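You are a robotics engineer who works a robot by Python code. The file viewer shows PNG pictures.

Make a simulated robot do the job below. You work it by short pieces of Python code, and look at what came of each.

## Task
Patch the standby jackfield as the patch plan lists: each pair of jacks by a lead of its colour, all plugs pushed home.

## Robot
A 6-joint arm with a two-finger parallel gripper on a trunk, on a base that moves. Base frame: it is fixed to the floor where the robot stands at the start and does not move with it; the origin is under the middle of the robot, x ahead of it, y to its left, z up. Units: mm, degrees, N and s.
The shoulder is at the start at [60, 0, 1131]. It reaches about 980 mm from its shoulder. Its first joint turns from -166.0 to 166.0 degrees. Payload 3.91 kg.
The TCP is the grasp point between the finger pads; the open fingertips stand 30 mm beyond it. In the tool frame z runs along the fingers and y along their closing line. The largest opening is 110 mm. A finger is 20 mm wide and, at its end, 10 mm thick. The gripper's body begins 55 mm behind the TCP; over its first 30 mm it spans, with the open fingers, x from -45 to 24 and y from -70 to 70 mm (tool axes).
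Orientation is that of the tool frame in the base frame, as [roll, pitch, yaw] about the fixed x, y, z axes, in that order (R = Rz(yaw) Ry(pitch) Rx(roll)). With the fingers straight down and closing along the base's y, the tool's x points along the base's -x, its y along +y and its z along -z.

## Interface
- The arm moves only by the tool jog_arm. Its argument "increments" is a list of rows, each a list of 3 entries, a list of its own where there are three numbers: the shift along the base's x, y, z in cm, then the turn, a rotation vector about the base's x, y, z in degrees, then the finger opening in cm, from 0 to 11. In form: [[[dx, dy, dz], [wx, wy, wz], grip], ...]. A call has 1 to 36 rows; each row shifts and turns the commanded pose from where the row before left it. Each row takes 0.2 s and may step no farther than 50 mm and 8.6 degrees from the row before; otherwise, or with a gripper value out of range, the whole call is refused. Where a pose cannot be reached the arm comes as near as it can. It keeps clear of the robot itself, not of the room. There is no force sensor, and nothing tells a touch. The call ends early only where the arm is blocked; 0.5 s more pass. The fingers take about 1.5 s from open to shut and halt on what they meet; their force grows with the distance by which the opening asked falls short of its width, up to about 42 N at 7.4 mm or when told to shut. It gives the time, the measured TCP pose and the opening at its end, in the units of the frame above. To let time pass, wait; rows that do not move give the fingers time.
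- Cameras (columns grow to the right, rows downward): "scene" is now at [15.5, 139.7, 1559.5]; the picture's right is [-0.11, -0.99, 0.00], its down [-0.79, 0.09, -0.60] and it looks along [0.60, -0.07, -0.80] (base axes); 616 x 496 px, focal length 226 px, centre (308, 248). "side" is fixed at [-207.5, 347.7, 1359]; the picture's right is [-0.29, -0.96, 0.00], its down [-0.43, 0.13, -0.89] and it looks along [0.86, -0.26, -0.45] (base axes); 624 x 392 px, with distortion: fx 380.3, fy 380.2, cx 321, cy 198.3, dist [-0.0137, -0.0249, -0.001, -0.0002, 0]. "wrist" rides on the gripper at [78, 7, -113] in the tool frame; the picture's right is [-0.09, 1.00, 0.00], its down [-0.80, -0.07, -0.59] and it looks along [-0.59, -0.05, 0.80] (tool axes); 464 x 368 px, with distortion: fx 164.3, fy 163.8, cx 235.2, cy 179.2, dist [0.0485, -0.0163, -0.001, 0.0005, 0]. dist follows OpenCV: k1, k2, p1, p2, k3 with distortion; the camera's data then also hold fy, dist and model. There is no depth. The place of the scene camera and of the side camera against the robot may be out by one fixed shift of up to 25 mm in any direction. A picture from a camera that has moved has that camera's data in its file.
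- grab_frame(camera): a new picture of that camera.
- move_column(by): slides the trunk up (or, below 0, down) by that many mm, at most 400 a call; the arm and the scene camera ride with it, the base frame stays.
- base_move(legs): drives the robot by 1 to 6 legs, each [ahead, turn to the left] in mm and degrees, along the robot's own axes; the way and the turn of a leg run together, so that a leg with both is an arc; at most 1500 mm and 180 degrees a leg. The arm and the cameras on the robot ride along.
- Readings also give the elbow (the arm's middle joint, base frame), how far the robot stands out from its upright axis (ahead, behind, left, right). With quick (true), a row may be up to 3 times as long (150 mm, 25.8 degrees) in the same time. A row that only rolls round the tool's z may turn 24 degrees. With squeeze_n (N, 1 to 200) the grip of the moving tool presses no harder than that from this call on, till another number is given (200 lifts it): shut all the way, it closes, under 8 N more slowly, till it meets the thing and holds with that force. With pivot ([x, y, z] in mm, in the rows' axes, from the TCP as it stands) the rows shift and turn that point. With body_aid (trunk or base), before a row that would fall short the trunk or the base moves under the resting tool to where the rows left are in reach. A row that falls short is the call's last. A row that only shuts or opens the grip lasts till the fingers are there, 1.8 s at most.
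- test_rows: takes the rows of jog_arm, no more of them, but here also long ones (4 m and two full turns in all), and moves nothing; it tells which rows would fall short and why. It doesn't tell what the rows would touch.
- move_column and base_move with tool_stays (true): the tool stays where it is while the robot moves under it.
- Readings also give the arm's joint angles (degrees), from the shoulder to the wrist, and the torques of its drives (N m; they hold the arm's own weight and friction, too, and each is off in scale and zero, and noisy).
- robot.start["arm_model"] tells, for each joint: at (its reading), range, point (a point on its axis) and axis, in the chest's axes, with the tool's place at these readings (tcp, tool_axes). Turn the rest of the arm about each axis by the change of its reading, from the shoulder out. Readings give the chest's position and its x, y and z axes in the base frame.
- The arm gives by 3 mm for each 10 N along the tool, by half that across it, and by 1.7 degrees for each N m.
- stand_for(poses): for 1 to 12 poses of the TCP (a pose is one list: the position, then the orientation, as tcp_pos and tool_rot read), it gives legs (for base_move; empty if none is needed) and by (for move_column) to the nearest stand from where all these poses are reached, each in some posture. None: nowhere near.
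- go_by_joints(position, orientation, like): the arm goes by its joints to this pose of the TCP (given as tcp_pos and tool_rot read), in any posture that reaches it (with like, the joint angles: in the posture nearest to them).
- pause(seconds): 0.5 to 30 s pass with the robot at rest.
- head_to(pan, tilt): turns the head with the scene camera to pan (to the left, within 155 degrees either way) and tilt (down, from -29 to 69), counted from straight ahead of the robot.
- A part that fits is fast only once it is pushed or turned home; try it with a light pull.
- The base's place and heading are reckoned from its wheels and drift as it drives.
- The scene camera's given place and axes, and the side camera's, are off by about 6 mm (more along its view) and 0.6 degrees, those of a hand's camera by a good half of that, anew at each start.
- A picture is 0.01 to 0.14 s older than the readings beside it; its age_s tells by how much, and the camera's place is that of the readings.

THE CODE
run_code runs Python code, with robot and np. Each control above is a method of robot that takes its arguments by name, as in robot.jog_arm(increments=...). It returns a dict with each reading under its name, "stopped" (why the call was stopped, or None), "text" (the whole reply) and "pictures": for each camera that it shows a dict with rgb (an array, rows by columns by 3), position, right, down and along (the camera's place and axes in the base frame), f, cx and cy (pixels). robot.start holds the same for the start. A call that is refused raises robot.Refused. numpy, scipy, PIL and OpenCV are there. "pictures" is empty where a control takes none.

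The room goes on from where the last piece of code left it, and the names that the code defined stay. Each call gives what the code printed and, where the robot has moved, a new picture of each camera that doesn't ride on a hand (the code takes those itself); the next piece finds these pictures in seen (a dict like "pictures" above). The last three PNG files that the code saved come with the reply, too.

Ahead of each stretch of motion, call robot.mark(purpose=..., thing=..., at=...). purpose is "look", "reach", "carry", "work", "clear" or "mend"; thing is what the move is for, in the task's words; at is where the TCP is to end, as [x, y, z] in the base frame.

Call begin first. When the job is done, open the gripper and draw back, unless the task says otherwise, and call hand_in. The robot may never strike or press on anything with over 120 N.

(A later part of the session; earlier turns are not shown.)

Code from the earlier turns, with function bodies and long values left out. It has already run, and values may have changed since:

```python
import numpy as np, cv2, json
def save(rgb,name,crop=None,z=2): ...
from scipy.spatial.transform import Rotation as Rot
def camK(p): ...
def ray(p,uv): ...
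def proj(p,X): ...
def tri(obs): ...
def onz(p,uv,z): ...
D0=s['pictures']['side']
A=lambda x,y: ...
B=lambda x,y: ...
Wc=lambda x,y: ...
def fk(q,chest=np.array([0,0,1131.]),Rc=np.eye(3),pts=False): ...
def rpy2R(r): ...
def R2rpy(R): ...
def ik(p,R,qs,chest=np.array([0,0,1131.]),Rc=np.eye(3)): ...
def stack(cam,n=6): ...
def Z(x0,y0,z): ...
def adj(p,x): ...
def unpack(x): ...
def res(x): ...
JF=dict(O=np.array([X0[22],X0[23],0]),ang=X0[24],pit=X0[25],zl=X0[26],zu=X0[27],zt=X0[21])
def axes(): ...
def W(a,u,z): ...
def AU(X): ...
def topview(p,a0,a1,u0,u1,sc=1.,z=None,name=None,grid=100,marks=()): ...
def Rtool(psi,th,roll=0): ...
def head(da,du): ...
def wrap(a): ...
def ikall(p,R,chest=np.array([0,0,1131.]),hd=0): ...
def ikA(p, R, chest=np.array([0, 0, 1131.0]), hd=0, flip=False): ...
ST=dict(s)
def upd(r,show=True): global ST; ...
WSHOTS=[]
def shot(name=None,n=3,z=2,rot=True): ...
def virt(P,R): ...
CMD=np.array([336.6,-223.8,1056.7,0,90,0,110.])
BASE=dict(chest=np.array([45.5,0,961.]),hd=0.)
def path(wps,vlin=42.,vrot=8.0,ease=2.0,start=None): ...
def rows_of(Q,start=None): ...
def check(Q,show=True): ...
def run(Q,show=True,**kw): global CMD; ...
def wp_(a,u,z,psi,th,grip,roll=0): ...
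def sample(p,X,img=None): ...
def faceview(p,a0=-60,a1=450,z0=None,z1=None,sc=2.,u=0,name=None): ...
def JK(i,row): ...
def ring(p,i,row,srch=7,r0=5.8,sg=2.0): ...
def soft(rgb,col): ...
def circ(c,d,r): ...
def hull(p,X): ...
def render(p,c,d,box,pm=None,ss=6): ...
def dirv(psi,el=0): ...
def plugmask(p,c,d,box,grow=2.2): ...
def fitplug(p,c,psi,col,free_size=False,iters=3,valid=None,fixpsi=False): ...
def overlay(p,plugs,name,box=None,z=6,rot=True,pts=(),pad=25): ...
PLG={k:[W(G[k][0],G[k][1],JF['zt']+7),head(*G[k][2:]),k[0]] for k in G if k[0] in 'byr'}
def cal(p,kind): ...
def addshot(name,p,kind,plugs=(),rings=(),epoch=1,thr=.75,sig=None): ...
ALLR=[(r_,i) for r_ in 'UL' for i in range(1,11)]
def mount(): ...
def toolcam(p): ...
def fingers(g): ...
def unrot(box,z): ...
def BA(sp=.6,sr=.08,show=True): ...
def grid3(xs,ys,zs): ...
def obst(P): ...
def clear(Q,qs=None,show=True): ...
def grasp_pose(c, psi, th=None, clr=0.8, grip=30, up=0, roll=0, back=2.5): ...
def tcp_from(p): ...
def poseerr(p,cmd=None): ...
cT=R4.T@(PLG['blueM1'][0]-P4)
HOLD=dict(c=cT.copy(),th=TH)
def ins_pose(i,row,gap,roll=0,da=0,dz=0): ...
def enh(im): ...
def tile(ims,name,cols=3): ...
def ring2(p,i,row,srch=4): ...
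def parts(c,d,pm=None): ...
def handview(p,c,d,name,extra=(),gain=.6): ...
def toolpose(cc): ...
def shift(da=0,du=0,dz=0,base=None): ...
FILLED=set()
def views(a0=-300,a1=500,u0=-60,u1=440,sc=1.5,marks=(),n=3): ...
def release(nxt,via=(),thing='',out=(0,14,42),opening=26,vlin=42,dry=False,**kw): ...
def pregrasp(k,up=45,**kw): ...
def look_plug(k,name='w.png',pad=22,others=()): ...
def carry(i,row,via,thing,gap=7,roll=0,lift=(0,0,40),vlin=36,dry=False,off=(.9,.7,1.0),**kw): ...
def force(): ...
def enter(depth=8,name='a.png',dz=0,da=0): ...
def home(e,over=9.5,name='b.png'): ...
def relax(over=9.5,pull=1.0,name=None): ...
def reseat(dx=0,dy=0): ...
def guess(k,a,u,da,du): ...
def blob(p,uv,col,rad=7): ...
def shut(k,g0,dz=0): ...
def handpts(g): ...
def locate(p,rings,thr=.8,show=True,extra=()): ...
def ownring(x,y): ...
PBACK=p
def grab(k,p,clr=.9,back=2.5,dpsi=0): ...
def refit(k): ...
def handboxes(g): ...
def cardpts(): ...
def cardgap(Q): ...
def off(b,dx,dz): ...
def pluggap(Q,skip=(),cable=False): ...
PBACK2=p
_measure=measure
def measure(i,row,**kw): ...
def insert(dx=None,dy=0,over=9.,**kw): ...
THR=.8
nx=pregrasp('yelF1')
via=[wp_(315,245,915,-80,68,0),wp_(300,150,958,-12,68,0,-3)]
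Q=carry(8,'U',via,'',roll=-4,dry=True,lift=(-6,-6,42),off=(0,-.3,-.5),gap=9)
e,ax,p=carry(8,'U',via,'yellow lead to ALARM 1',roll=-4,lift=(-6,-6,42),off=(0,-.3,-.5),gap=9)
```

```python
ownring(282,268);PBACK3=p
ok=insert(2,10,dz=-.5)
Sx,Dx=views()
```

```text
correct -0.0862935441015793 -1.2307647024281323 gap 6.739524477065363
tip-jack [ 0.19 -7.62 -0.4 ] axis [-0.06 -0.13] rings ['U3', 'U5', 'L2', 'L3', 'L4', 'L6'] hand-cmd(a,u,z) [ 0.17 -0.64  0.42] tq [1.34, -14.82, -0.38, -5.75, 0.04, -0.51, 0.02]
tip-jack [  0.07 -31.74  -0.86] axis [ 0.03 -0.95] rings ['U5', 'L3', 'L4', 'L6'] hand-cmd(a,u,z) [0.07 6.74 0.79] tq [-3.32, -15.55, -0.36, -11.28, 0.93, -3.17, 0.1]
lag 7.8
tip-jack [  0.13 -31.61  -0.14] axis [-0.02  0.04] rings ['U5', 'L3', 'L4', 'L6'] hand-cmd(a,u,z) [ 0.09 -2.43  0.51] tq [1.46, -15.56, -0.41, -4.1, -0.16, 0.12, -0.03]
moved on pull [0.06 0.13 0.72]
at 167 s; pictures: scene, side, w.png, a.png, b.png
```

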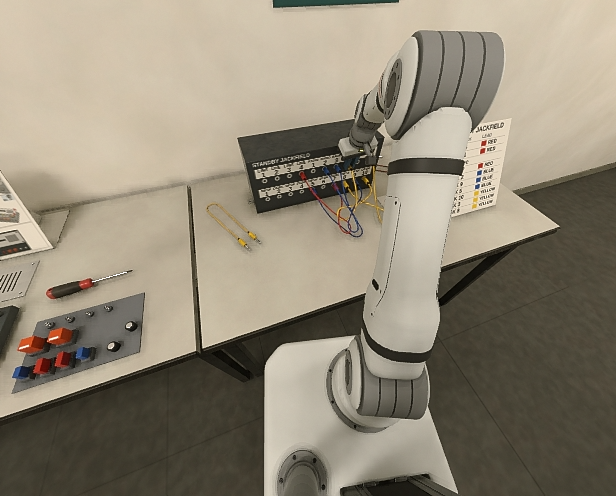

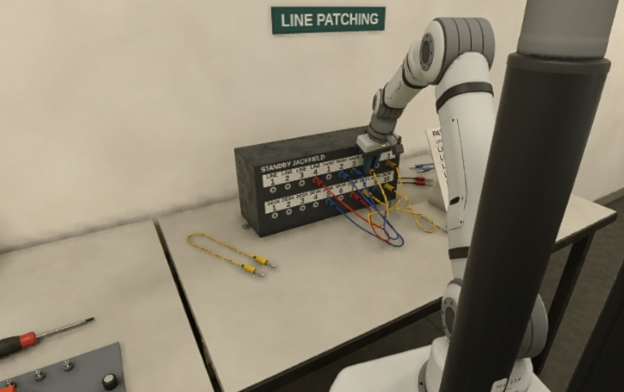

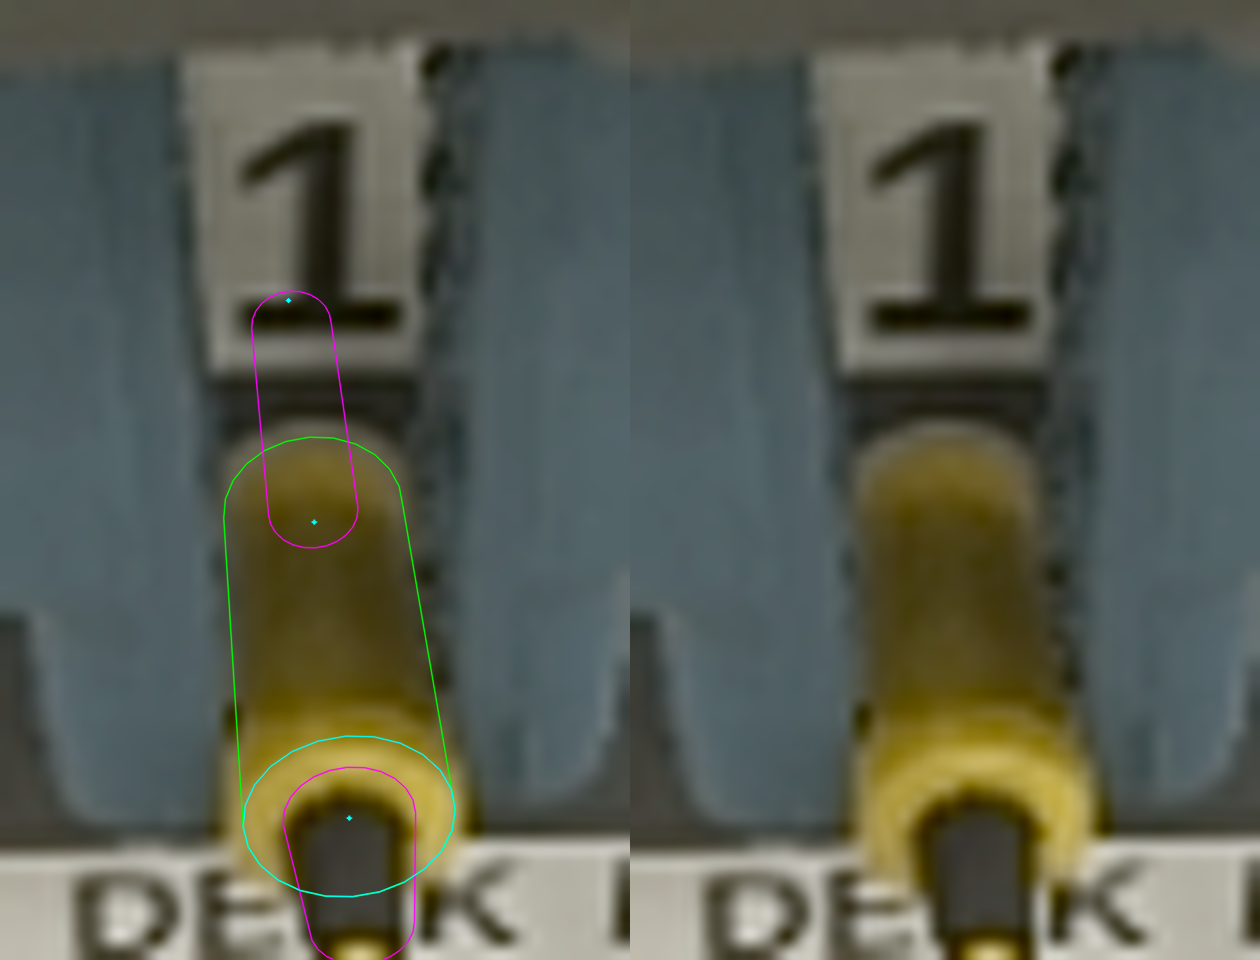

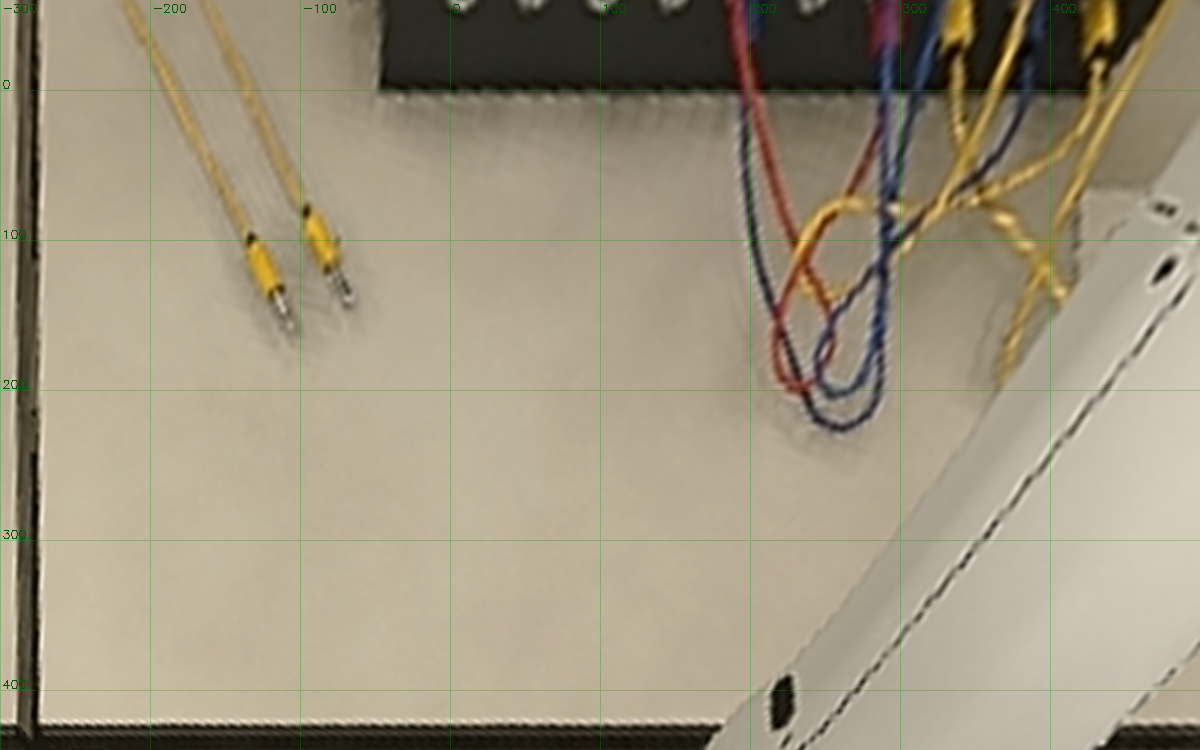

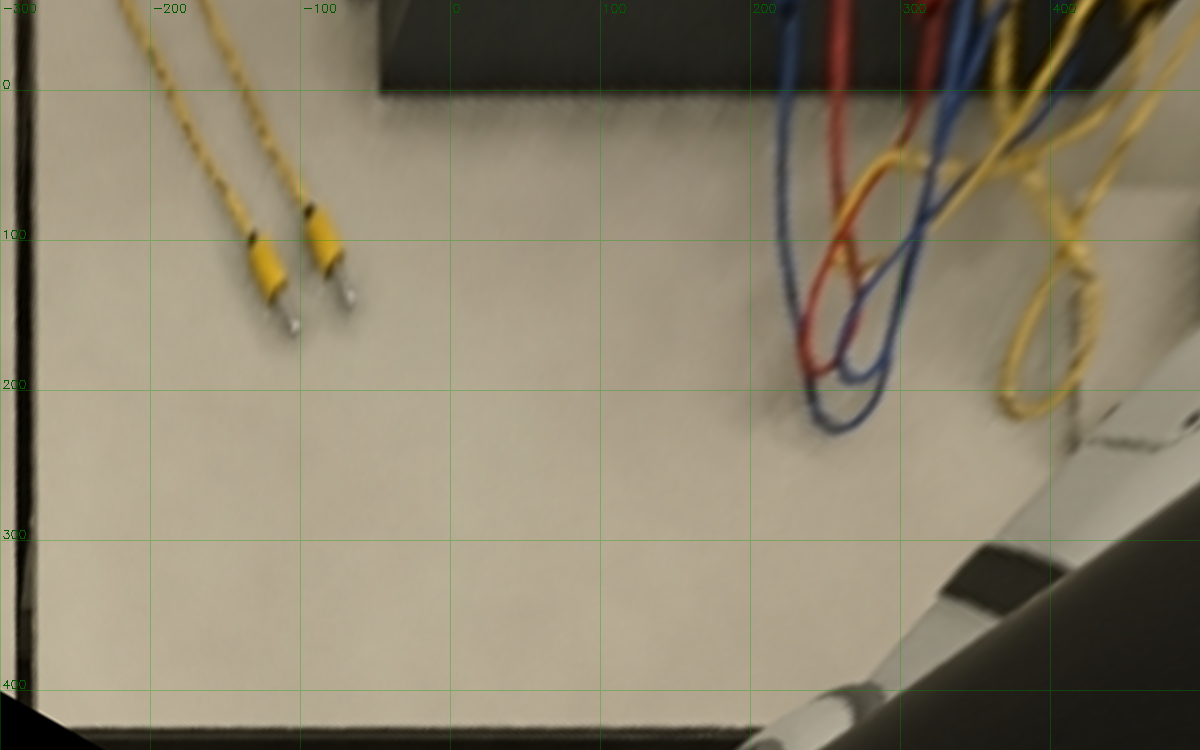

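```python
def byt(t): return min(WSHOTS[1:],key=lambda p:abs(p['t']-t))
pa=cal(byt(78.2),'w');pb=cal(byt(123.0),'w');pc=cal(byt(156.1),'w')
def boxlines(zs,x=45+178,y0=-210,y1=210): return [np.array([[x,y,z] for y in np.linspace(y0,y1,30)]) for z in zs]
for q,nm in((pa,'a.png'),(pb,'b.png'),(cal(byt(106.3),'w'),'w.png')):
    L=[l[[ (camK(q)[2]@(X-camK(q)[3]))[2]>0.55*np.linalg.norm(X-camK(q)[3]) for X in l]] for l in boxlines([801,751,701,651])]
    overlay(q,[],nm,box=(0,0,464,240),z=2,pts=[l for l in L if len(l)>1])
```

```text
at 167 s; pictures: a.png, b.png, w.png
```

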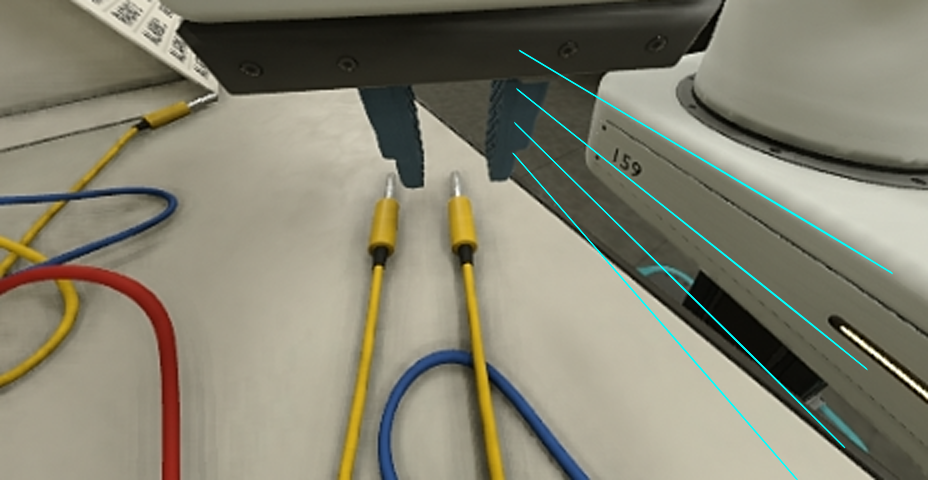

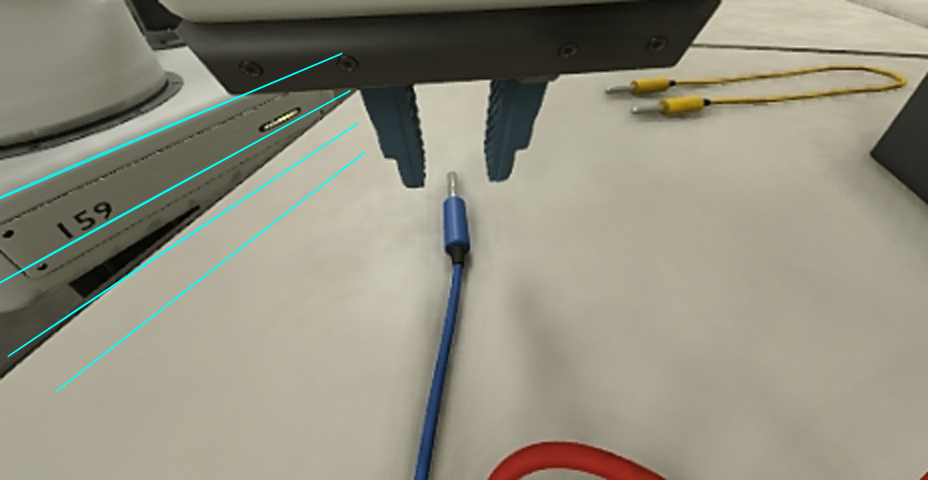

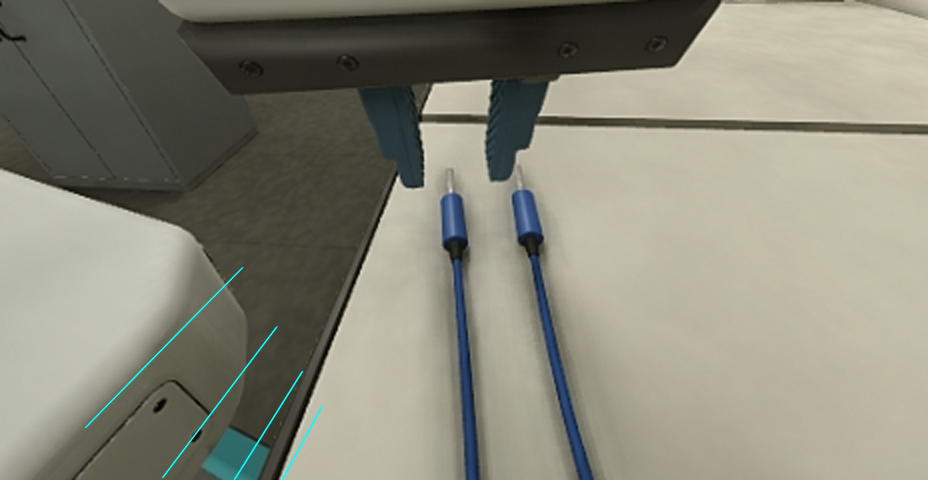

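```python
f2=unrot((0,0,464,240),2)
save(pa['rgb'][::-1,::-1],'a.png',(290,230,464,368),6);save(pb['rgb'][::-1,::-1],'b.png',(0,200,140,330),7)
for q,uvs in((pa,[(700,272),(683,308),(828,385),(808,405)]),(pb,[(72,287),(82,296),(200,208)])):
    for uv in uvs:
        c,v=ray(q,f2(*uv));print(uv,c.round(),[ (c+v*(x+45-c[0])/v[0]).round().tolist() for x in(120,60,0,-60,-120)])
```

```text
(700, 272) [414. 116. 933.] [[165.0, 14.0, 662.0], [105.0, -10.0, 597.0], [45.0, -35.0, 531.0], [-15.0, -59.0, 466.0], [-75.0, -84.0, 401.0]]
(683, 308) [414. 116. 933.] [[165.0, 16.0, 609.0], [105.0, -9.0, 532.0], [45.0, -33.0, 454.0], [-15.0, -57.0, 376.0], [-75.0, -81.0, 298.0]]
(828, 385) [414. 116. 933.] [[165.0, 101.0, 663.0], [105.0, 98.0, 599.0], [45.0, 94.0, 534.0], [-15.0, 91.0, 469.0], [-75.0, 87.0, 404.0]]
(808, 405) [414. 116. 933.] [[165.0, 102.0, 635.0], [105.0, 99.0, 564.0], [45.0, 95.0, 492.0], [-15.0, 92.0, 420.0], [-75.0, 89.0, 349.0]]
(72, 287) [538. -57. 935.] [[165.0, -69.0, 679.0], [105.0, -71.0, 638.0], [45.0, -72.0, 597.0], [-15.0, -74.0, 556.0], [-75.0, -76.0, 515.0]]
(82, 296) [538. -57. 935.] [[165.0, -68.0, 666.0], [105.0, -70.0, 623.0], [45.0, -72.0, 580.0], [-15.0, -74.0, 536.0], [-75.0, -76.0, 493.0]]
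(200, 208) [538. -57. 935.] [[165.0, 31.0, 679.0], [105.0, 45.0, 637.0], [45.0, 59.0, 596.0], [-15.0, 73.0, 555.0], [-75.0, 87.0, 514.0]]
at 167 s; pictures: a.png, b.png
```

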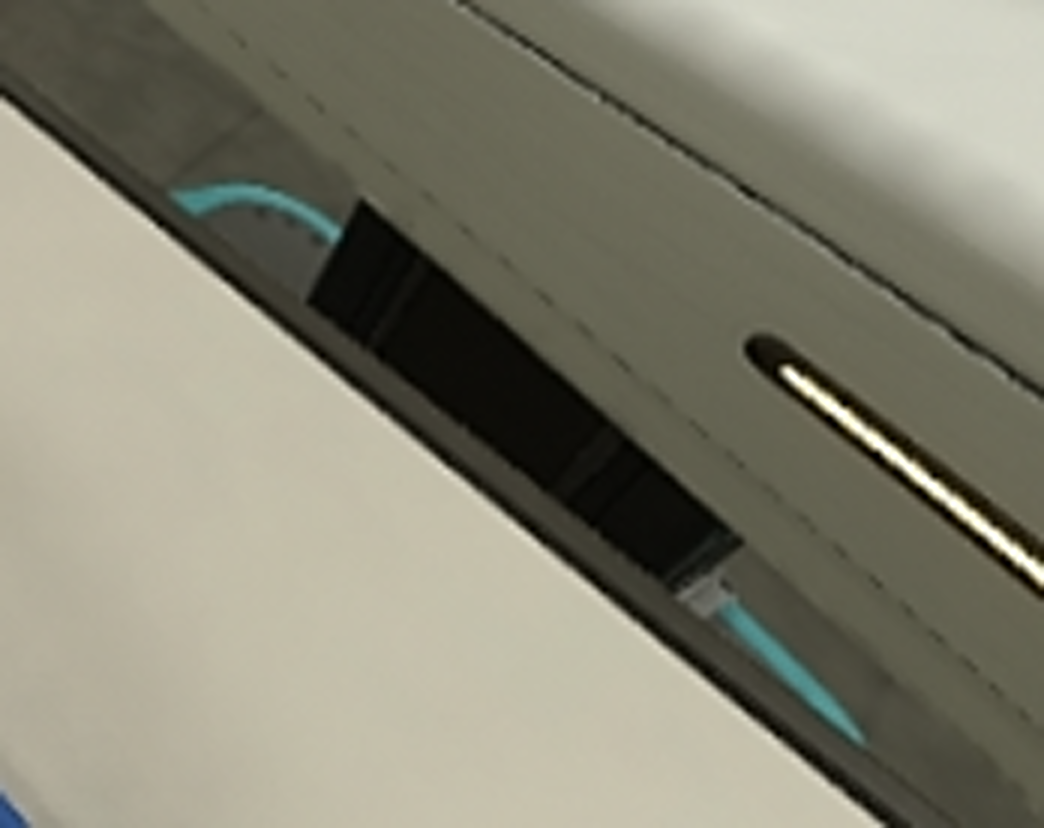

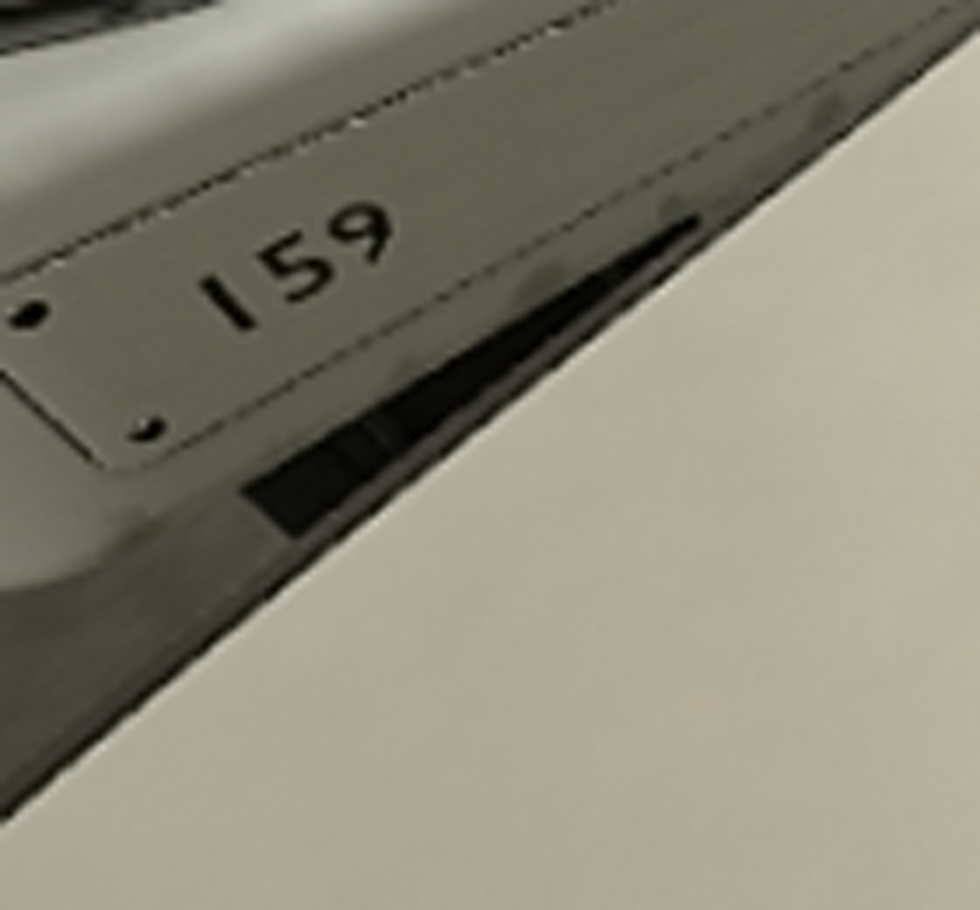

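```python
cb=cal(PBACK,'w');cb2=cal(PBACK2,'w');cb3=cal(PBACK3,'w')
guess('redB1',582,-45,.75,.66);guess('redB2',612,-75,.75,.66);guess('redC1',560,-186,.99,-.1);guess('blueB1',692,-131,-.99,-.1);guess('blueB2',695,-173,-.99,-.1)
for k in('redB1','redB2','redC1','blueB1','blueB2'):
    o=[fitplug(c_,*PLG[k],iters=4) for c_ in((cb,cb2,cb3) if k!='redC1' else (cb,cb2))];print(k,[(AU(x[0])[:2].round().tolist(),round(x[1])) for x in o])
def stand(a_s,u_s,z,rel):
    hd=np.degrees(JF['ang'])+rel;c=W(a_s,u_s,z)-dirv(hd)*60;return dict(chest=c,hd=hd)
HOLD0=dict(HOLD);HOLD.update(c=cT,th=68.)
guess('fe',-110,220,-1,.2)
PO={k:grasp_pose(PLG[k][0],PLG[k][1]) for k in('redB1','redC1','blueB1','yelL1','yelL2','fe')}
PO.update({'L4':ins_pose(4,'L',7,-45),'L3':ins_pose(3,'L',7,-25),'L2':ins_pose(2,'L',7),'L1':ins_pose(1,'L',7),'U1':ins_pose(1,'U',7),'U2':ins_pose(2,'U',7),'U5':ins_pose(5,'U',7),'U9':ins_pose(9,'U',7,-10),'hi':wp_(520,-100,1570,-10,25,0),'hi2':wp_(-130,200,1400,70,30,0)})
HOLD.update(HOLD0);B0=dict(BASE)
for st in((330,460,1080,10),(330,460,1150,10),(420,520,1080,10),(420,520,1130,10),(480,560,1100,10)):
    BASE.update(stand(*st));print(st)
    for k,q in PO.items():
        j=ikA(q[:3],Rtool(*q[3:6]),BASE['chest'],BASE['hd'])
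        print('   ',k,None if j is None else (j.round().tolist(),clear([q],qs=[j],show=False)[1:,:3].round().tolist() if k[0] in'rb' else ''))
BASE.update(B0)
```

```text
redB1 [([580.0, -45.0], -121), ([581.0, -46.0], -120), ([575.0, -38.0], -122)]
redB2 [([606.0, -73.0], -121), ([609.0, -77.0], -120), ([602.0, -68.0], -119)]
redC1 [([558.0, -187.0], -87), ([559.0, -188.0], -82)]
blueB1 [([688.0, -129.0], 107), ([691.0, -132.0], 106), ([681.0, -120.0], 106)]
blueB2 [([689.0, -170.0], 111), ([694.0, -174.0], 107), ([683.0, -161.0], 106)]
(330, 460, 1080, 10)
    redB1 ([28.0, 54.0, 0.0, 90.0, -28.0, 48.0, 134.0], [[50.0, 161.0, 126.0], [20.0, 160.0, 96.0], [18.0, 93.0, 99.0]])
    redC1 ([23.0, 61.0, 0.0, 75.0, -32.0, 42.0, 95.0], [[50.0, 257.0, 19.0], [-8.0, 234.0, 36.0], [-22.0, 108.0, 25.0]])
    blueB1 ([48.0, 74.0, 0.0, 46.0, 19.0, 73.0, -130.0], [[238.0, 209.0, 74.0], [267.0, 180.0, 91.0], [181.0, 29.0, 80.0]])
    yelL1 ([-40.0, 60.0, 0.0, 78.0, 11.0, 63.0, -161.0], '')
    yelL2 ([-36.0, 58.0, 0.0, 82.0, 9.0, 61.0, -164.0], '')
    fe ([-44.0, 43.0, 0.0, 121.0, 88.0, 16.0, -133.0], '')
    L4 ([-38.0, 47.0, 0.0, 114.0, -58.0, 58.0, 88.0], '')
    L3 ([-36.0, 40.0, 0.0, 117.0, -57.0, 40.0, 92.0], '')
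    L2 ([-32.0, 35.0, 0.0, 124.0, -73.0, 15.0, 112.0], '')
    L1 ([-36.0, 37.0, 0.0, 118.0, -61.0, 18.0, 104.0], '')
    U1 ([-36.0, 28.0, 0.0, 118.0, -41.0, 24.0, 82.0], '')
    U2 ([-32.0, 25.0, 0.0, 123.0, -45.0, 21.0, 82.0], '')
    U5 ([-16.0, 18.0, 0.0, 136.0, -57.0, 11.0, 81.0], '')
    U9 ([5.0, 15.0, 0.0, 142.0, -83.0, 11.0, 83.0], '')
    hi ([27.0, 7.0, 0.0, 60.0, -8.0, 49.0, 8.0], '')
    hi2 ([-52.0, -8.0, 0.0, 101.0, -10.0, 28.0, 12.0], '')
(330, 460, 1150, 10)
    redB1 ([28.0, 62.0, 0.0, 87.0, -30.0, 44.0, 137.0], [[50.0, 161.0, 126.0], [20.0, 160.0, 96.0], [18.0, 105.0, 99.0]])
    redC1 ([23.0, 69.0, 0.0, 71.0, -35.0, 38.0, 99.0], [[50.0, 257.0, 19.0], [-8.0, 234.0, 36.0], [-22.0, 128.0, 25.0]])
    blueB1 ([48.0, 82.0, 0.0, 40.0, 20.0, 71.0, -130.0], [[238.0, 209.0, 74.0], [267.0, 180.0, 91.0], [188.0, 41.0, 80.0]])
    yelL1 ([-40.0, 67.0, 0.0, 75.0, 11.0, 59.0, -162.0], '')
    yelL2 ([-36.0, 66.0, 0.0, 79.0, 10.0, 57.0, -165.0], '')
    fe ([-44.0, 53.0, 0.0, 118.0, 110.0, 17.0, -156.0], '')
    L4 ([-38.0, 56.0, 0.0, 110.0, -62.0, 55.0, 94.0], '')
    L3 ([-36.0, 49.0, 0.0, 115.0, -65.0, 37.0, 102.0], '')
    L2 ([-32.0, 45.0, 0.0, 122.0, -103.0, 15.0, 144.0], '')
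    L1 ([-36.0, 46.0, 0.0, 117.0, -86.0, 16.0, 129.0], '')
    U1 ([-36.0, 36.0, 0.0, 118.0, -59.0, 18.0, 101.0], '')
    U2 ([-32.0, 34.0, 0.0, 124.0, -69.0, 16.0, 108.0], '')
    U5 ([-16.0, 29.0, 0.0, 136.0, -118.0, 11.0, 143.0], '')
    U9 ([5.0, 27.0, 0.0, 142.0, -135.0, 16.0, 137.0], '')
    hi ([27.0, 2.0, 0.0, 77.0, -10.0, 37.0, 10.0], '')
    hi2 ([-52.0, -8.0, 0.0, 111.0, -16.0, 17.0, 18.0], '')
(420, 520, 1080, 10)
    redB1 ([19.0, 58.0, 0.0, 81.0, -23.0, 55.0, 138.0], [[50.0, 161.0, 126.0], [20.0, 160.0, 96.0], [18.0, 76.0, 99.0]])
    redC1 ([14.0, 67.0, 0.0, 60.0, -28.0, 52.0, 97.0], [[50.0, 257.0, 19.0], [-8.0, 234.0, 36.0], [-22.0, 69.0, 25.0]])
    blueB1 ([39.0, 74.0, 0.0, 45.0, 21.0, 71.0, -122.0], [[238.0, 209.0, 74.0], [267.0, 180.0, 91.0], [212.0, 23.0, 80.0]])
    yelL1 ([-41.0, 78.0, 0.0, 38.0, 10.0, 85.0, -156.0], '')
    yelL2 ([-38.0, 74.0, 0.0, 47.0, 9.0, 80.0, -159.0], '')
    fe ([-45.0, 50.0, 0.0, 100.0, 50.0, 21.0, -92.0], '')
    L4 ([-39.0, 55.0, 0.0, 92.0, -51.0, 66.0, 76.0], '')
    L3 ([-38.0, 49.0, 0.0, 96.0, -46.0, 49.0, 79.0], '')
    L2 ([-35.0, 43.0, 0.0, 104.0, -43.0, 23.0, 83.0], '')
    L1 ([-38.0, 46.0, 0.0, 97.0, -38.0, 27.0, 81.0], '')
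    U1 ([-38.0, 39.0, 0.0, 97.0, -30.0, 33.0, 72.0], '')
    U2 ([-35.0, 35.0, 0.0, 103.0, -32.0, 30.0, 72.0], '')
    U5 ([-23.0, 27.0, 0.0, 119.0, -38.0, 19.0, 68.0], '')
    U9 ([-7.0, 22.0, 0.0, 129.0, -58.0, 18.0, 69.0], '')
    hi ([13.0, 14.0, 0.0, 49.0, -22.0, 55.0, 22.0], '')
    hi2 ([-51.0, 7.0, 0.0, 84.0, -7.0, 29.0, 8.0], '')
(420, 520, 1130, 10)
    redB1 ([19.0, 64.0, 0.0, 79.0, -24.0, 52.0, 140.0], [[50.0, 161.0, 126.0], [20.0, 160.0, 96.0], [18.0, 85.0, 99.0]])
    redC1 ([14.0, 73.0, 0.0, 58.0, -29.0, 49.0, 99.0], [[50.0, 257.0, 19.0], [-8.0, 234.0, 36.0], [-22.0, 82.0, 25.0]])
    blueB1 ([39.0, 80.0, 0.0, 42.0, 22.0, 69.0, -123.0], [[238.0, 209.0, 74.0], [267.0, 180.0, 91.0], [217.0, 32.0, 80.0]])
    yelL1 ([-41.0, 84.0, 0.0, 33.0, 10.0, 83.0, -156.0], '')
    yelL2 ([-38.0, 79.0, 0.0, 43.0, 9.0, 78.0, -160.0], '')
    fe ([-45.0, 56.0, 0.0, 98.0, 59.0, 19.0, -102.0], '')
    L4 ([-39.0, 61.0, 0.0, 89.0, -52.0, 64.0, 79.0], '')
    L3 ([-38.0, 54.0, 0.0, 95.0, -49.0, 46.0, 83.0], '')
    L2 ([-35.0, 49.0, 0.0, 103.0, -52.0, 20.0, 93.0], '')
    L1 ([-38.0, 52.0, 0.0, 96.0, -45.0, 23.0, 88.0], '')
    U1 ([-38.0, 43.0, 0.0, 97.0, -35.0, 29.0, 77.0], '')
    U2 ([-35.0, 40.0, 0.0, 104.0, -39.0, 25.0, 79.0], '')
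    U5 ([-23.0, 33.0, 0.0, 119.0, -54.0, 15.0, 84.0], '')
    U9 ([-7.0, 29.0, 0.0, 130.0, -81.0, 15.0, 93.0], '')
    hi ([13.0, 10.0, 0.0, 64.0, -25.0, 45.0, 27.0], '')
    hi2 ([-51.0, 7.0, 0.0, 92.0, -10.0, 21.0, 11.0], '')
(480, 560, 1100, 10)
    redB1 ([13.0, 64.0, 0.0, 71.0, -20.0, 60.0, 140.0], [[50.0, 161.0, 126.0], [20.0, 160.0, 96.0], [18.0, 64.0, 99.0]])
    redC1 ([9.0, 77.0, 0.0, 43.0, -25.0, 60.0, 98.0], [[50.0, 257.0, 19.0], [-8.0, 234.0, 36.0], [-22.0, 30.0, 25.0]])
    blueB1 ([34.0, 79.0, 0.0, 39.0, 22.0, 71.0, -117.0], [[238.0, 209.0, 74.0], [267.0, 180.0, 91.0], [227.0, 12.0, 80.0]])
    yelL1 None
    yelL2 None
    fe ([-45.0, 59.0, 0.0, 83.0, 37.0, 27.0, -78.0], '')
    L4 ([-40.0, 64.0, 0.0, 73.0, -48.0, 72.0, 69.0], '')
    L3 ([-39.0, 58.0, 0.0, 78.0, -41.0, 55.0, 72.0], '')
    L2 ([-36.0, 52.0, 0.0, 88.0, -34.0, 29.0, 75.0], '')
    L1 ([-39.0, 56.0, 0.0, 80.0, -31.0, 33.0, 73.0], '')
    U1 ([-39.0, 49.0, 0.0, 80.0, -26.0, 39.0, 68.0], '')
    U2 ([-36.0, 45.0, 0.0, 88.0, -28.0, 35.0, 68.0], '')
    U5 ([-26.0, 36.0, 0.0, 106.0, -34.0, 23.0, 66.0], '')
    U9 ([-13.0, 30.0, 0.0, 119.0, -52.0, 22.0, 68.0], '')
    hi ([6.0, 20.0, 0.0, 44.0, -29.0, 57.0, 29.0], '')
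    hi2 ([-50.0, 18.0, 0.0, 72.0, -6.0, 30.0, 7.0], '')
at 167 s; pictures: none, as the robot has not moved
```

```python
nx=wp_(285,175,1040,-45,68,30)
o=CMD.copy();o[6]=26;Q=path([shift(-2,14,42,base=o),nx],start=o);clear(Q)
robot.mark(purpose='clear',thing='yellow plug in ALARM 1',at=nx[:3].round().tolist())
run([o],False);r=run(Q)
pS=shot(n=3);P_,R_=tcp_from(pS);print('err',poseerr(pS))
tg=stand(400,510,1091,10);dv=tg['chest'][:2]-BASE['chest'][:2];br=np.degrees(np.arctan2(dv[1],dv[0]));legs=[[0,round(br,1)],[round(float(np.hypot(*dv))),0],[0,round(tg['hd']-br,1)]];print(tg,legs,AU(tg['chest']))
robot.mark(purpose='reach',thing='red lead behind the plan card',at=grasp_pose(PLG['redB1'][0],PLG['redB1'][1])[:3].round().tolist())
r=upd(robot.move_column(by=130));print(r['text'])
```

```text
rows 11 ok min [  8.   8.   0.  91. -18.  39. -29.] max [ 11.  29.   0. 107.   8.  48.  47.] min|J6| 39.0 step 10.0
clear[box,card,wall,table] fingers [ 10.6  95.  272.6 138.9] body [ 28.  72. 272. 210.] cam/wrist [ 73.  92. 298. 228.] arm [125. 107. 310. 302.]
t 170.0 tcp(a,u,z) [ 286.61  172.68 1040.4 ] err [ 2.62 -1.04  0.4 ] [ 0.2  -0.06 -0.03] grip 29.4 q [8.1, 8.1, 0.0, 107.0, -17.3, 48.3, 46.6]
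err (array([ 1.86, -0.86,  1.81]), array([ 0.23, -0.05, -0.09]))
{'chest': array([ 242.01, -327.24, 1091.  ]), 'hd': np.float64(23.08405972098407)} [[0, np.float64(-59.0)], [382, 0], [0, np.float64(82.1)]] [ 410.42  569.09 1091.  ]
t 172.2 stop None tcp [599.8, -116.3, 1170.2] [180.0, 22.0, 135.1] grip 29.4 q [8.1, 8.0, 0.0, 106.7, -17.2, 48.8, 46.3] chest [44.7, -0.6, 1090.9]
t: 172.2
tcp_pos: [599.8, -116.3, 1170.2]
tool_rot: [180.0, 22.0, 135.1]
grip_width: 29.4
joint angles: [8.1, 8.0, 0.0, 106.7, -17.2, 48.8, 46.3]
joint torques: [-0.37, -10.48, -0.48, -5.72, -0.1, -0.2, -0.07]
elbow: [196.5, -11.4, 1481.0]
trunk travel left (down, up): [-516.0, 94.0]
robot x, y, heading: [46.4, 1.8, -0.2]
stands out: [596.0, 260.0, 263.0, 263.0]
chest position: [44.7, -0.6, 1090.9]
chest axes: [[1.0, 0.0, -0.0001], [0.0, 1.0, 0.0], [0.0001, 0.0, 1.0]]
head pan, tilt: [-6.4, 53.0]
at 172 s; pictures: scene, side
```

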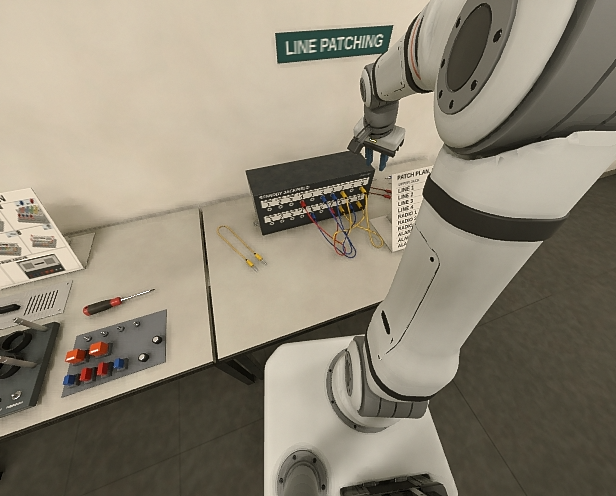

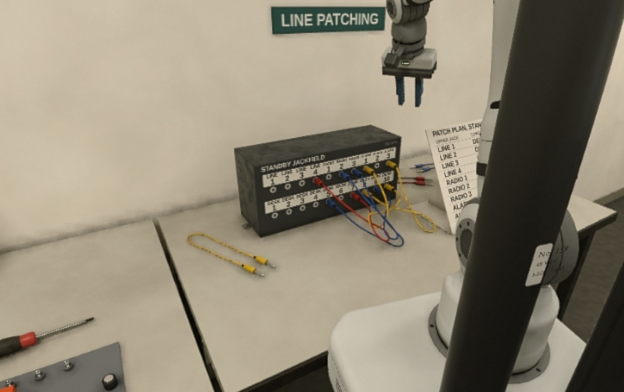

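```python
legs=[[0,-59.],[382,0],[0,82.]]
r=upd(robot.base_move(legs=legs));print(r['text'])
```

```text
t 182.0 stop None tcp [799.5, -245.8, 1172.5] [179.9, 22.0, 157.2] grip 29.4 q [8.1, 7.9, 0.0, 106.8, -17.2, 48.7, 46.4] chest [240.7, -347.8, 1091.8]
t: 182.0
tcp_pos: [799.5, -245.8, 1172.5]
tool_rot: [179.9, 22.0, 157.2]
grip_width: 29.4
joint angles: [8.1, 7.9, 0.0, 106.8, -17.2, 48.7, 46.4]
joint torques: [-0.88, -9.67, -0.39, -5.67, -0.3, -0.21, 0.01]
elbow: [387.4, -300.0, 1480.0]
trunk travel left (down, up): [-516.0, 94.0]
robot x, y, heading: [238.9, -348.9, 22.1]
stands out: [595.0, 260.0, 263.0, 263.0]
chest position: [240.7, -347.8, 1091.8]
chest axes: [[0.9262, 0.3769, -0.0003], [-0.3769, 0.9262, 0.0001], [0.0003, 0.0, 1.0]]
head pan, tilt: [-6.4, 53.0]
at 182 s; pictures: scene, side
```

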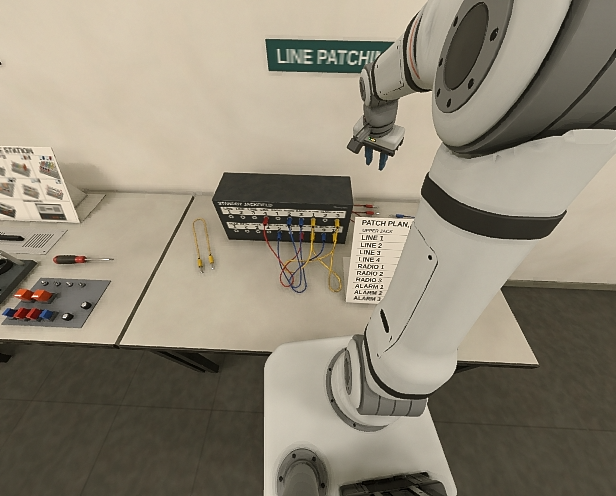

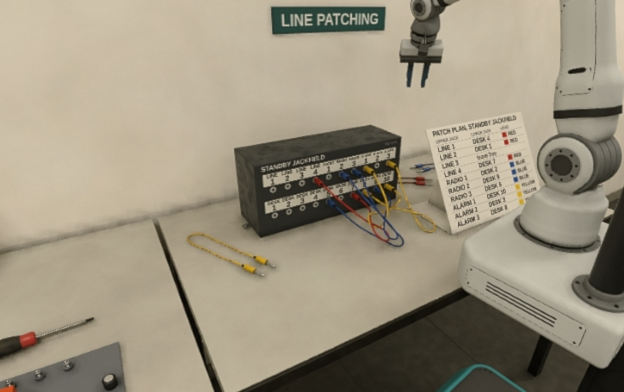

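```python
BASE.update(chest=np.array([240.3,-348.0,1091.3]),hd=22.14)
pB=shot('w.png',n=4);P_,R_=tcp_from(pB);print(P_,R2rpy(R_))
SB=stack('scene',4)[0];cS=cal(SB,'s');cW=cal(pB,'w')
faceview(cS,name='a.png');topview(cW,100,1000,-320,300,1.4,name='b.png')
print([(r_+str(i),*[np.round(x,2).tolist() for x in ring(cS,i,r_,srch=14)[1:] if x is not None]) for r_,i in ALLR if (r_,i) not in FILLED])
```

```text
[ 798.87 -246.16 1171.41] [179.84  21.87 157.08]
[('U1', 0.82, [-7.62, -2.1]), ('U2', 0.82, [-7.01, -4.14]), ('U3', 0.88, [-6.45, -2.67]), ('U5', 0.87, [-5.41, -3.11]), ('U9', 0.81, [-4.28, -3.5]), ('L1', 0.52, [-7.96, -2.59]), ('L2', 0.58, [-7.33, -4.74]), ('L3', 0.7, [-6.94, -3.27]), ('L4', 0.33, [-6.28, -4.36]), ('L6', 0.48, [-5.31, -3.53])]
at 182 s; pictures: w.png, a.png, b.png
```

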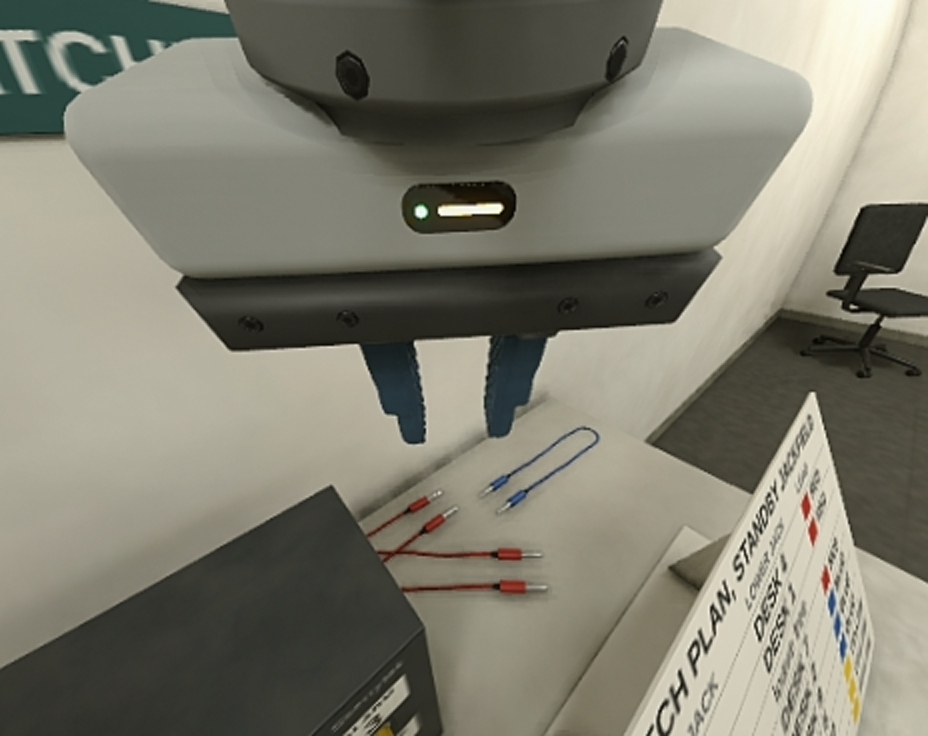

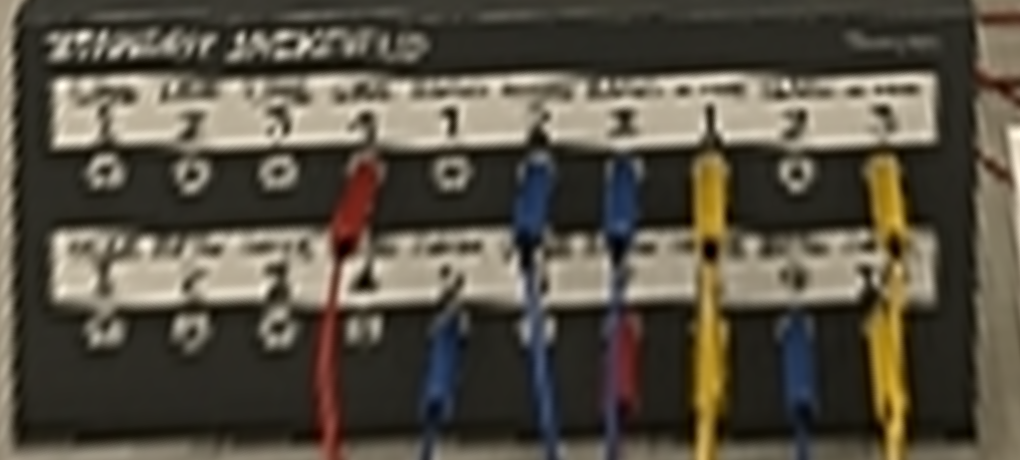

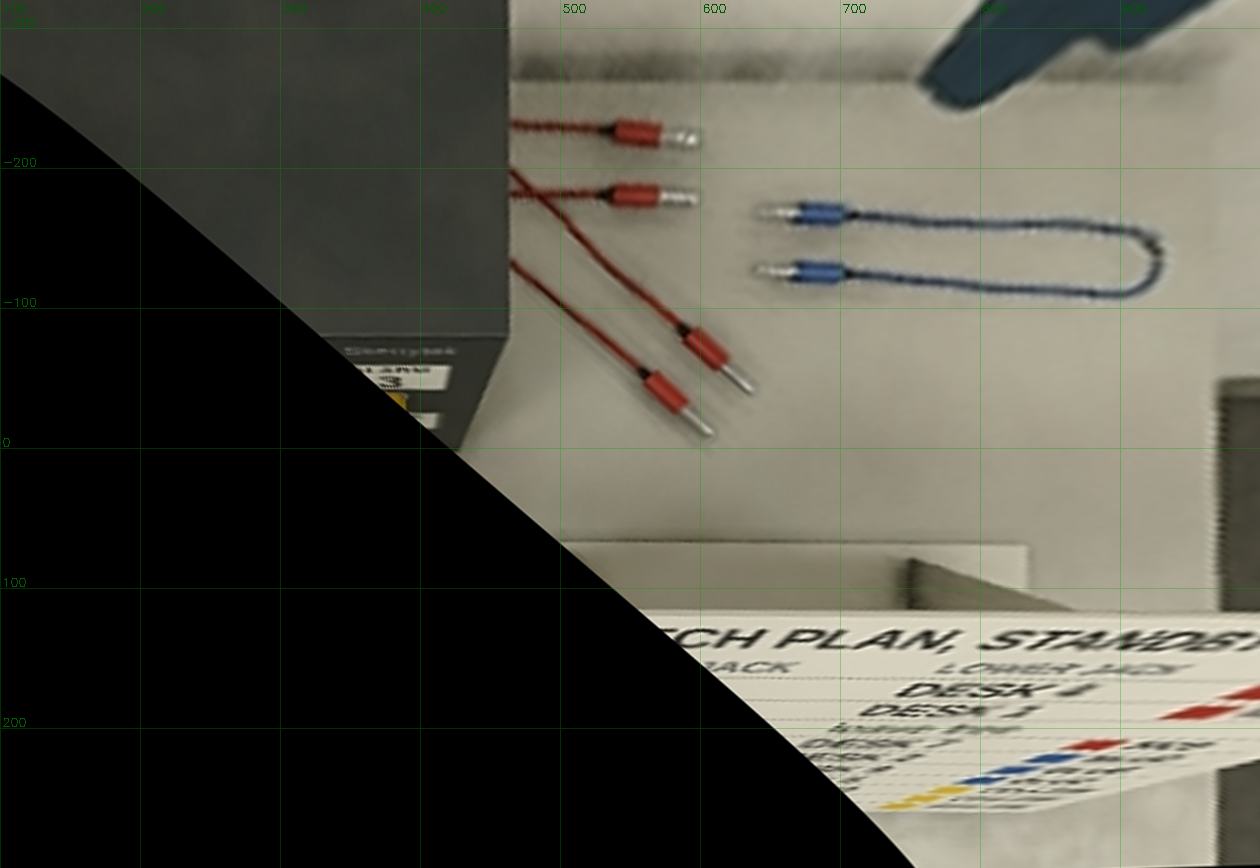

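```python
JFA=dict(JF);AUs={k:AU(v[0]) for k,v in PLG.items()}
ea,n_=axes();dO=ea*-6+n_*4.5;JF['O']=JF['O']+dO
for k in PLG: PLG[k][0]=PLG[k][0]+dO
_cal=cal
def cal(p,kind):
    q=_cal(p,kind)
    if kind=='d':
        Rz=Rot.from_euler('z',JF['ang']-JFA['ang']).as_matrix();q['position']=JF['O']+Rz@(q['position']-JFA['O'])
        for a in('right','down','along'): q[a]=Rz@q[a]
    return q
pB=shot(n=8);cW=cal(pB,'w');save(pB['rgb'][::-1,::-1],'a.png',(165,230,285,305),10)
guess('redC2',560,-229,1,.07)
for k in('redB1','redB2','redC1','redC2','blueB1','blueB2'):
    c,ps,e,_=fitplug(cW,*PLG[k],iters=4);PLG[k][:2]=[c,ps];print(k,AU(c),round(ps,1))
W2r=lambda x,y:(463-((x+.5)/2-.5),367-((y+.5)/2-.5))
print('box top corners',AU(onz(cW,W2r(331,485),JF['zt']+210)),AU(onz(cW,W2r(424,627),JF['zt']+210)))
print('card tr',AU(onz(cW,W2r(812,393),1044)))
print('wall foot',AU(onz(cW,W2r(700,392),0)),AU(onz(cW,W2r(775,320),0)))
print('sign',AU(tri([(cS,(266,39)),(cal(D0,'d'),(271,7))])[0]),AU(tri([(cS,(268.5,70)),(cal(D0,'d'),(273,34))])[0]))
save(SB['rgb'],'b.png',(340,185,420,235),12)
```

```text
redB1 [578.98 -44.67 786.64] -119.7
redB2 [607.3  -75.38 786.64] -120.0
redC1 [ 555.55 -183.56  786.64] -79.1
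redC2 [ 557.25 -227.77  786.64] -85.7
blueB1 [ 688.76 -128.76  786.64] 101.1
blueB2 [ 690.35 -170.18  786.64] 101.8
box top corners [ 434.01 -161.96  990.24] [434.26  -4.46 990.24]
card tr [ 836.62  105.36 1044.  ]
wall foot [2666.84 -279.71    0.  ] [4352.99 -260.92    0.  ]
sign [ 146.97 -288.57 1350.6 ] [ 145.87 -282.56 1278.98]
at 182 s; pictures: a.png, b.png
```

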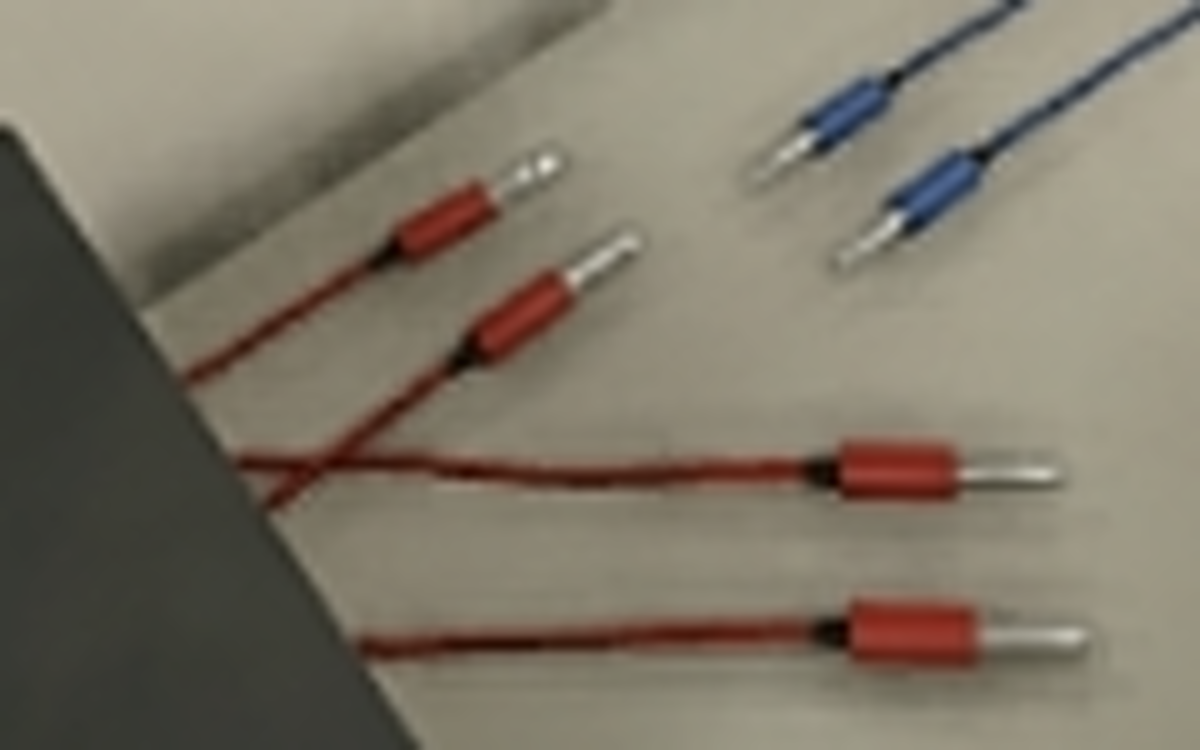

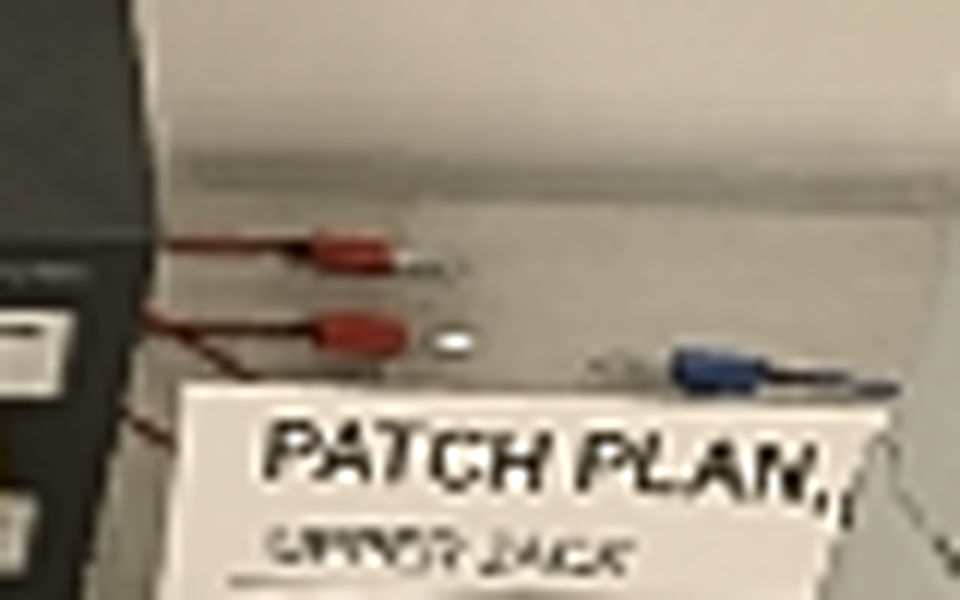

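```python
P_,R_=tcp_from(pB);Pm=(P_+np.array(ST['tcp_pos']))/2-[1.2,0,.6]
CMD=np.r_[Pm,-45+22.14,68,0,30];print(poseerr(pB))
g=grasp_pose(PLG['redB1'][0],PLG['redB1'][1]);nx=wp_(578,-70,1010,-92,74,30)
Q=path([wp_(500,-25,1140,-55,72,30),nx]);clear(Q);print(cardgap(Q).min(),robot.test_rows(increments=rows_of(Q))['text'])
r=run(Q);p=shot('w.png',n=6);print(poseerr(p));cW=cal(p,'w')
topview(cW,400,680,-280,-20,4,name='a.png',grid=0);
```

```text
(array([ 0.89, -0.18,  0.06]), array([ 0.19,  0.06, -0.  ]))
rows 11 ok min [  8.   9.   0.  86. -19.  50.  49.] max [ 18.  38.   0. 106. -18.  60. 106.] min|J6| 50.0 step 7.0
clear[box,card,wall,table] fingers [113.6 117.7 147.1 198.2] body [108. 114. 122. 276.] cam/wrist [ 92. 158. 129. 299.] arm [172. 187. 117. 338.]
120.1498762185766 every row is in reach
t 184.8 tcp(a,u,z) [ 577.41  -72.59 1009.1 ] err [ 2.39  1.16 -0.9 ] [ 0.2  -0.01  0.3 ] grip 29.4 q [18.4, 38.1, 0.0, 85.9, -18.4, 58.9, 105.7]
(array([ 1.92,  2.22, -0.06]), array([ 0.22, -0.12,  0.08]))
at 185 s; pictures: scene, side, w.png, a.png
```

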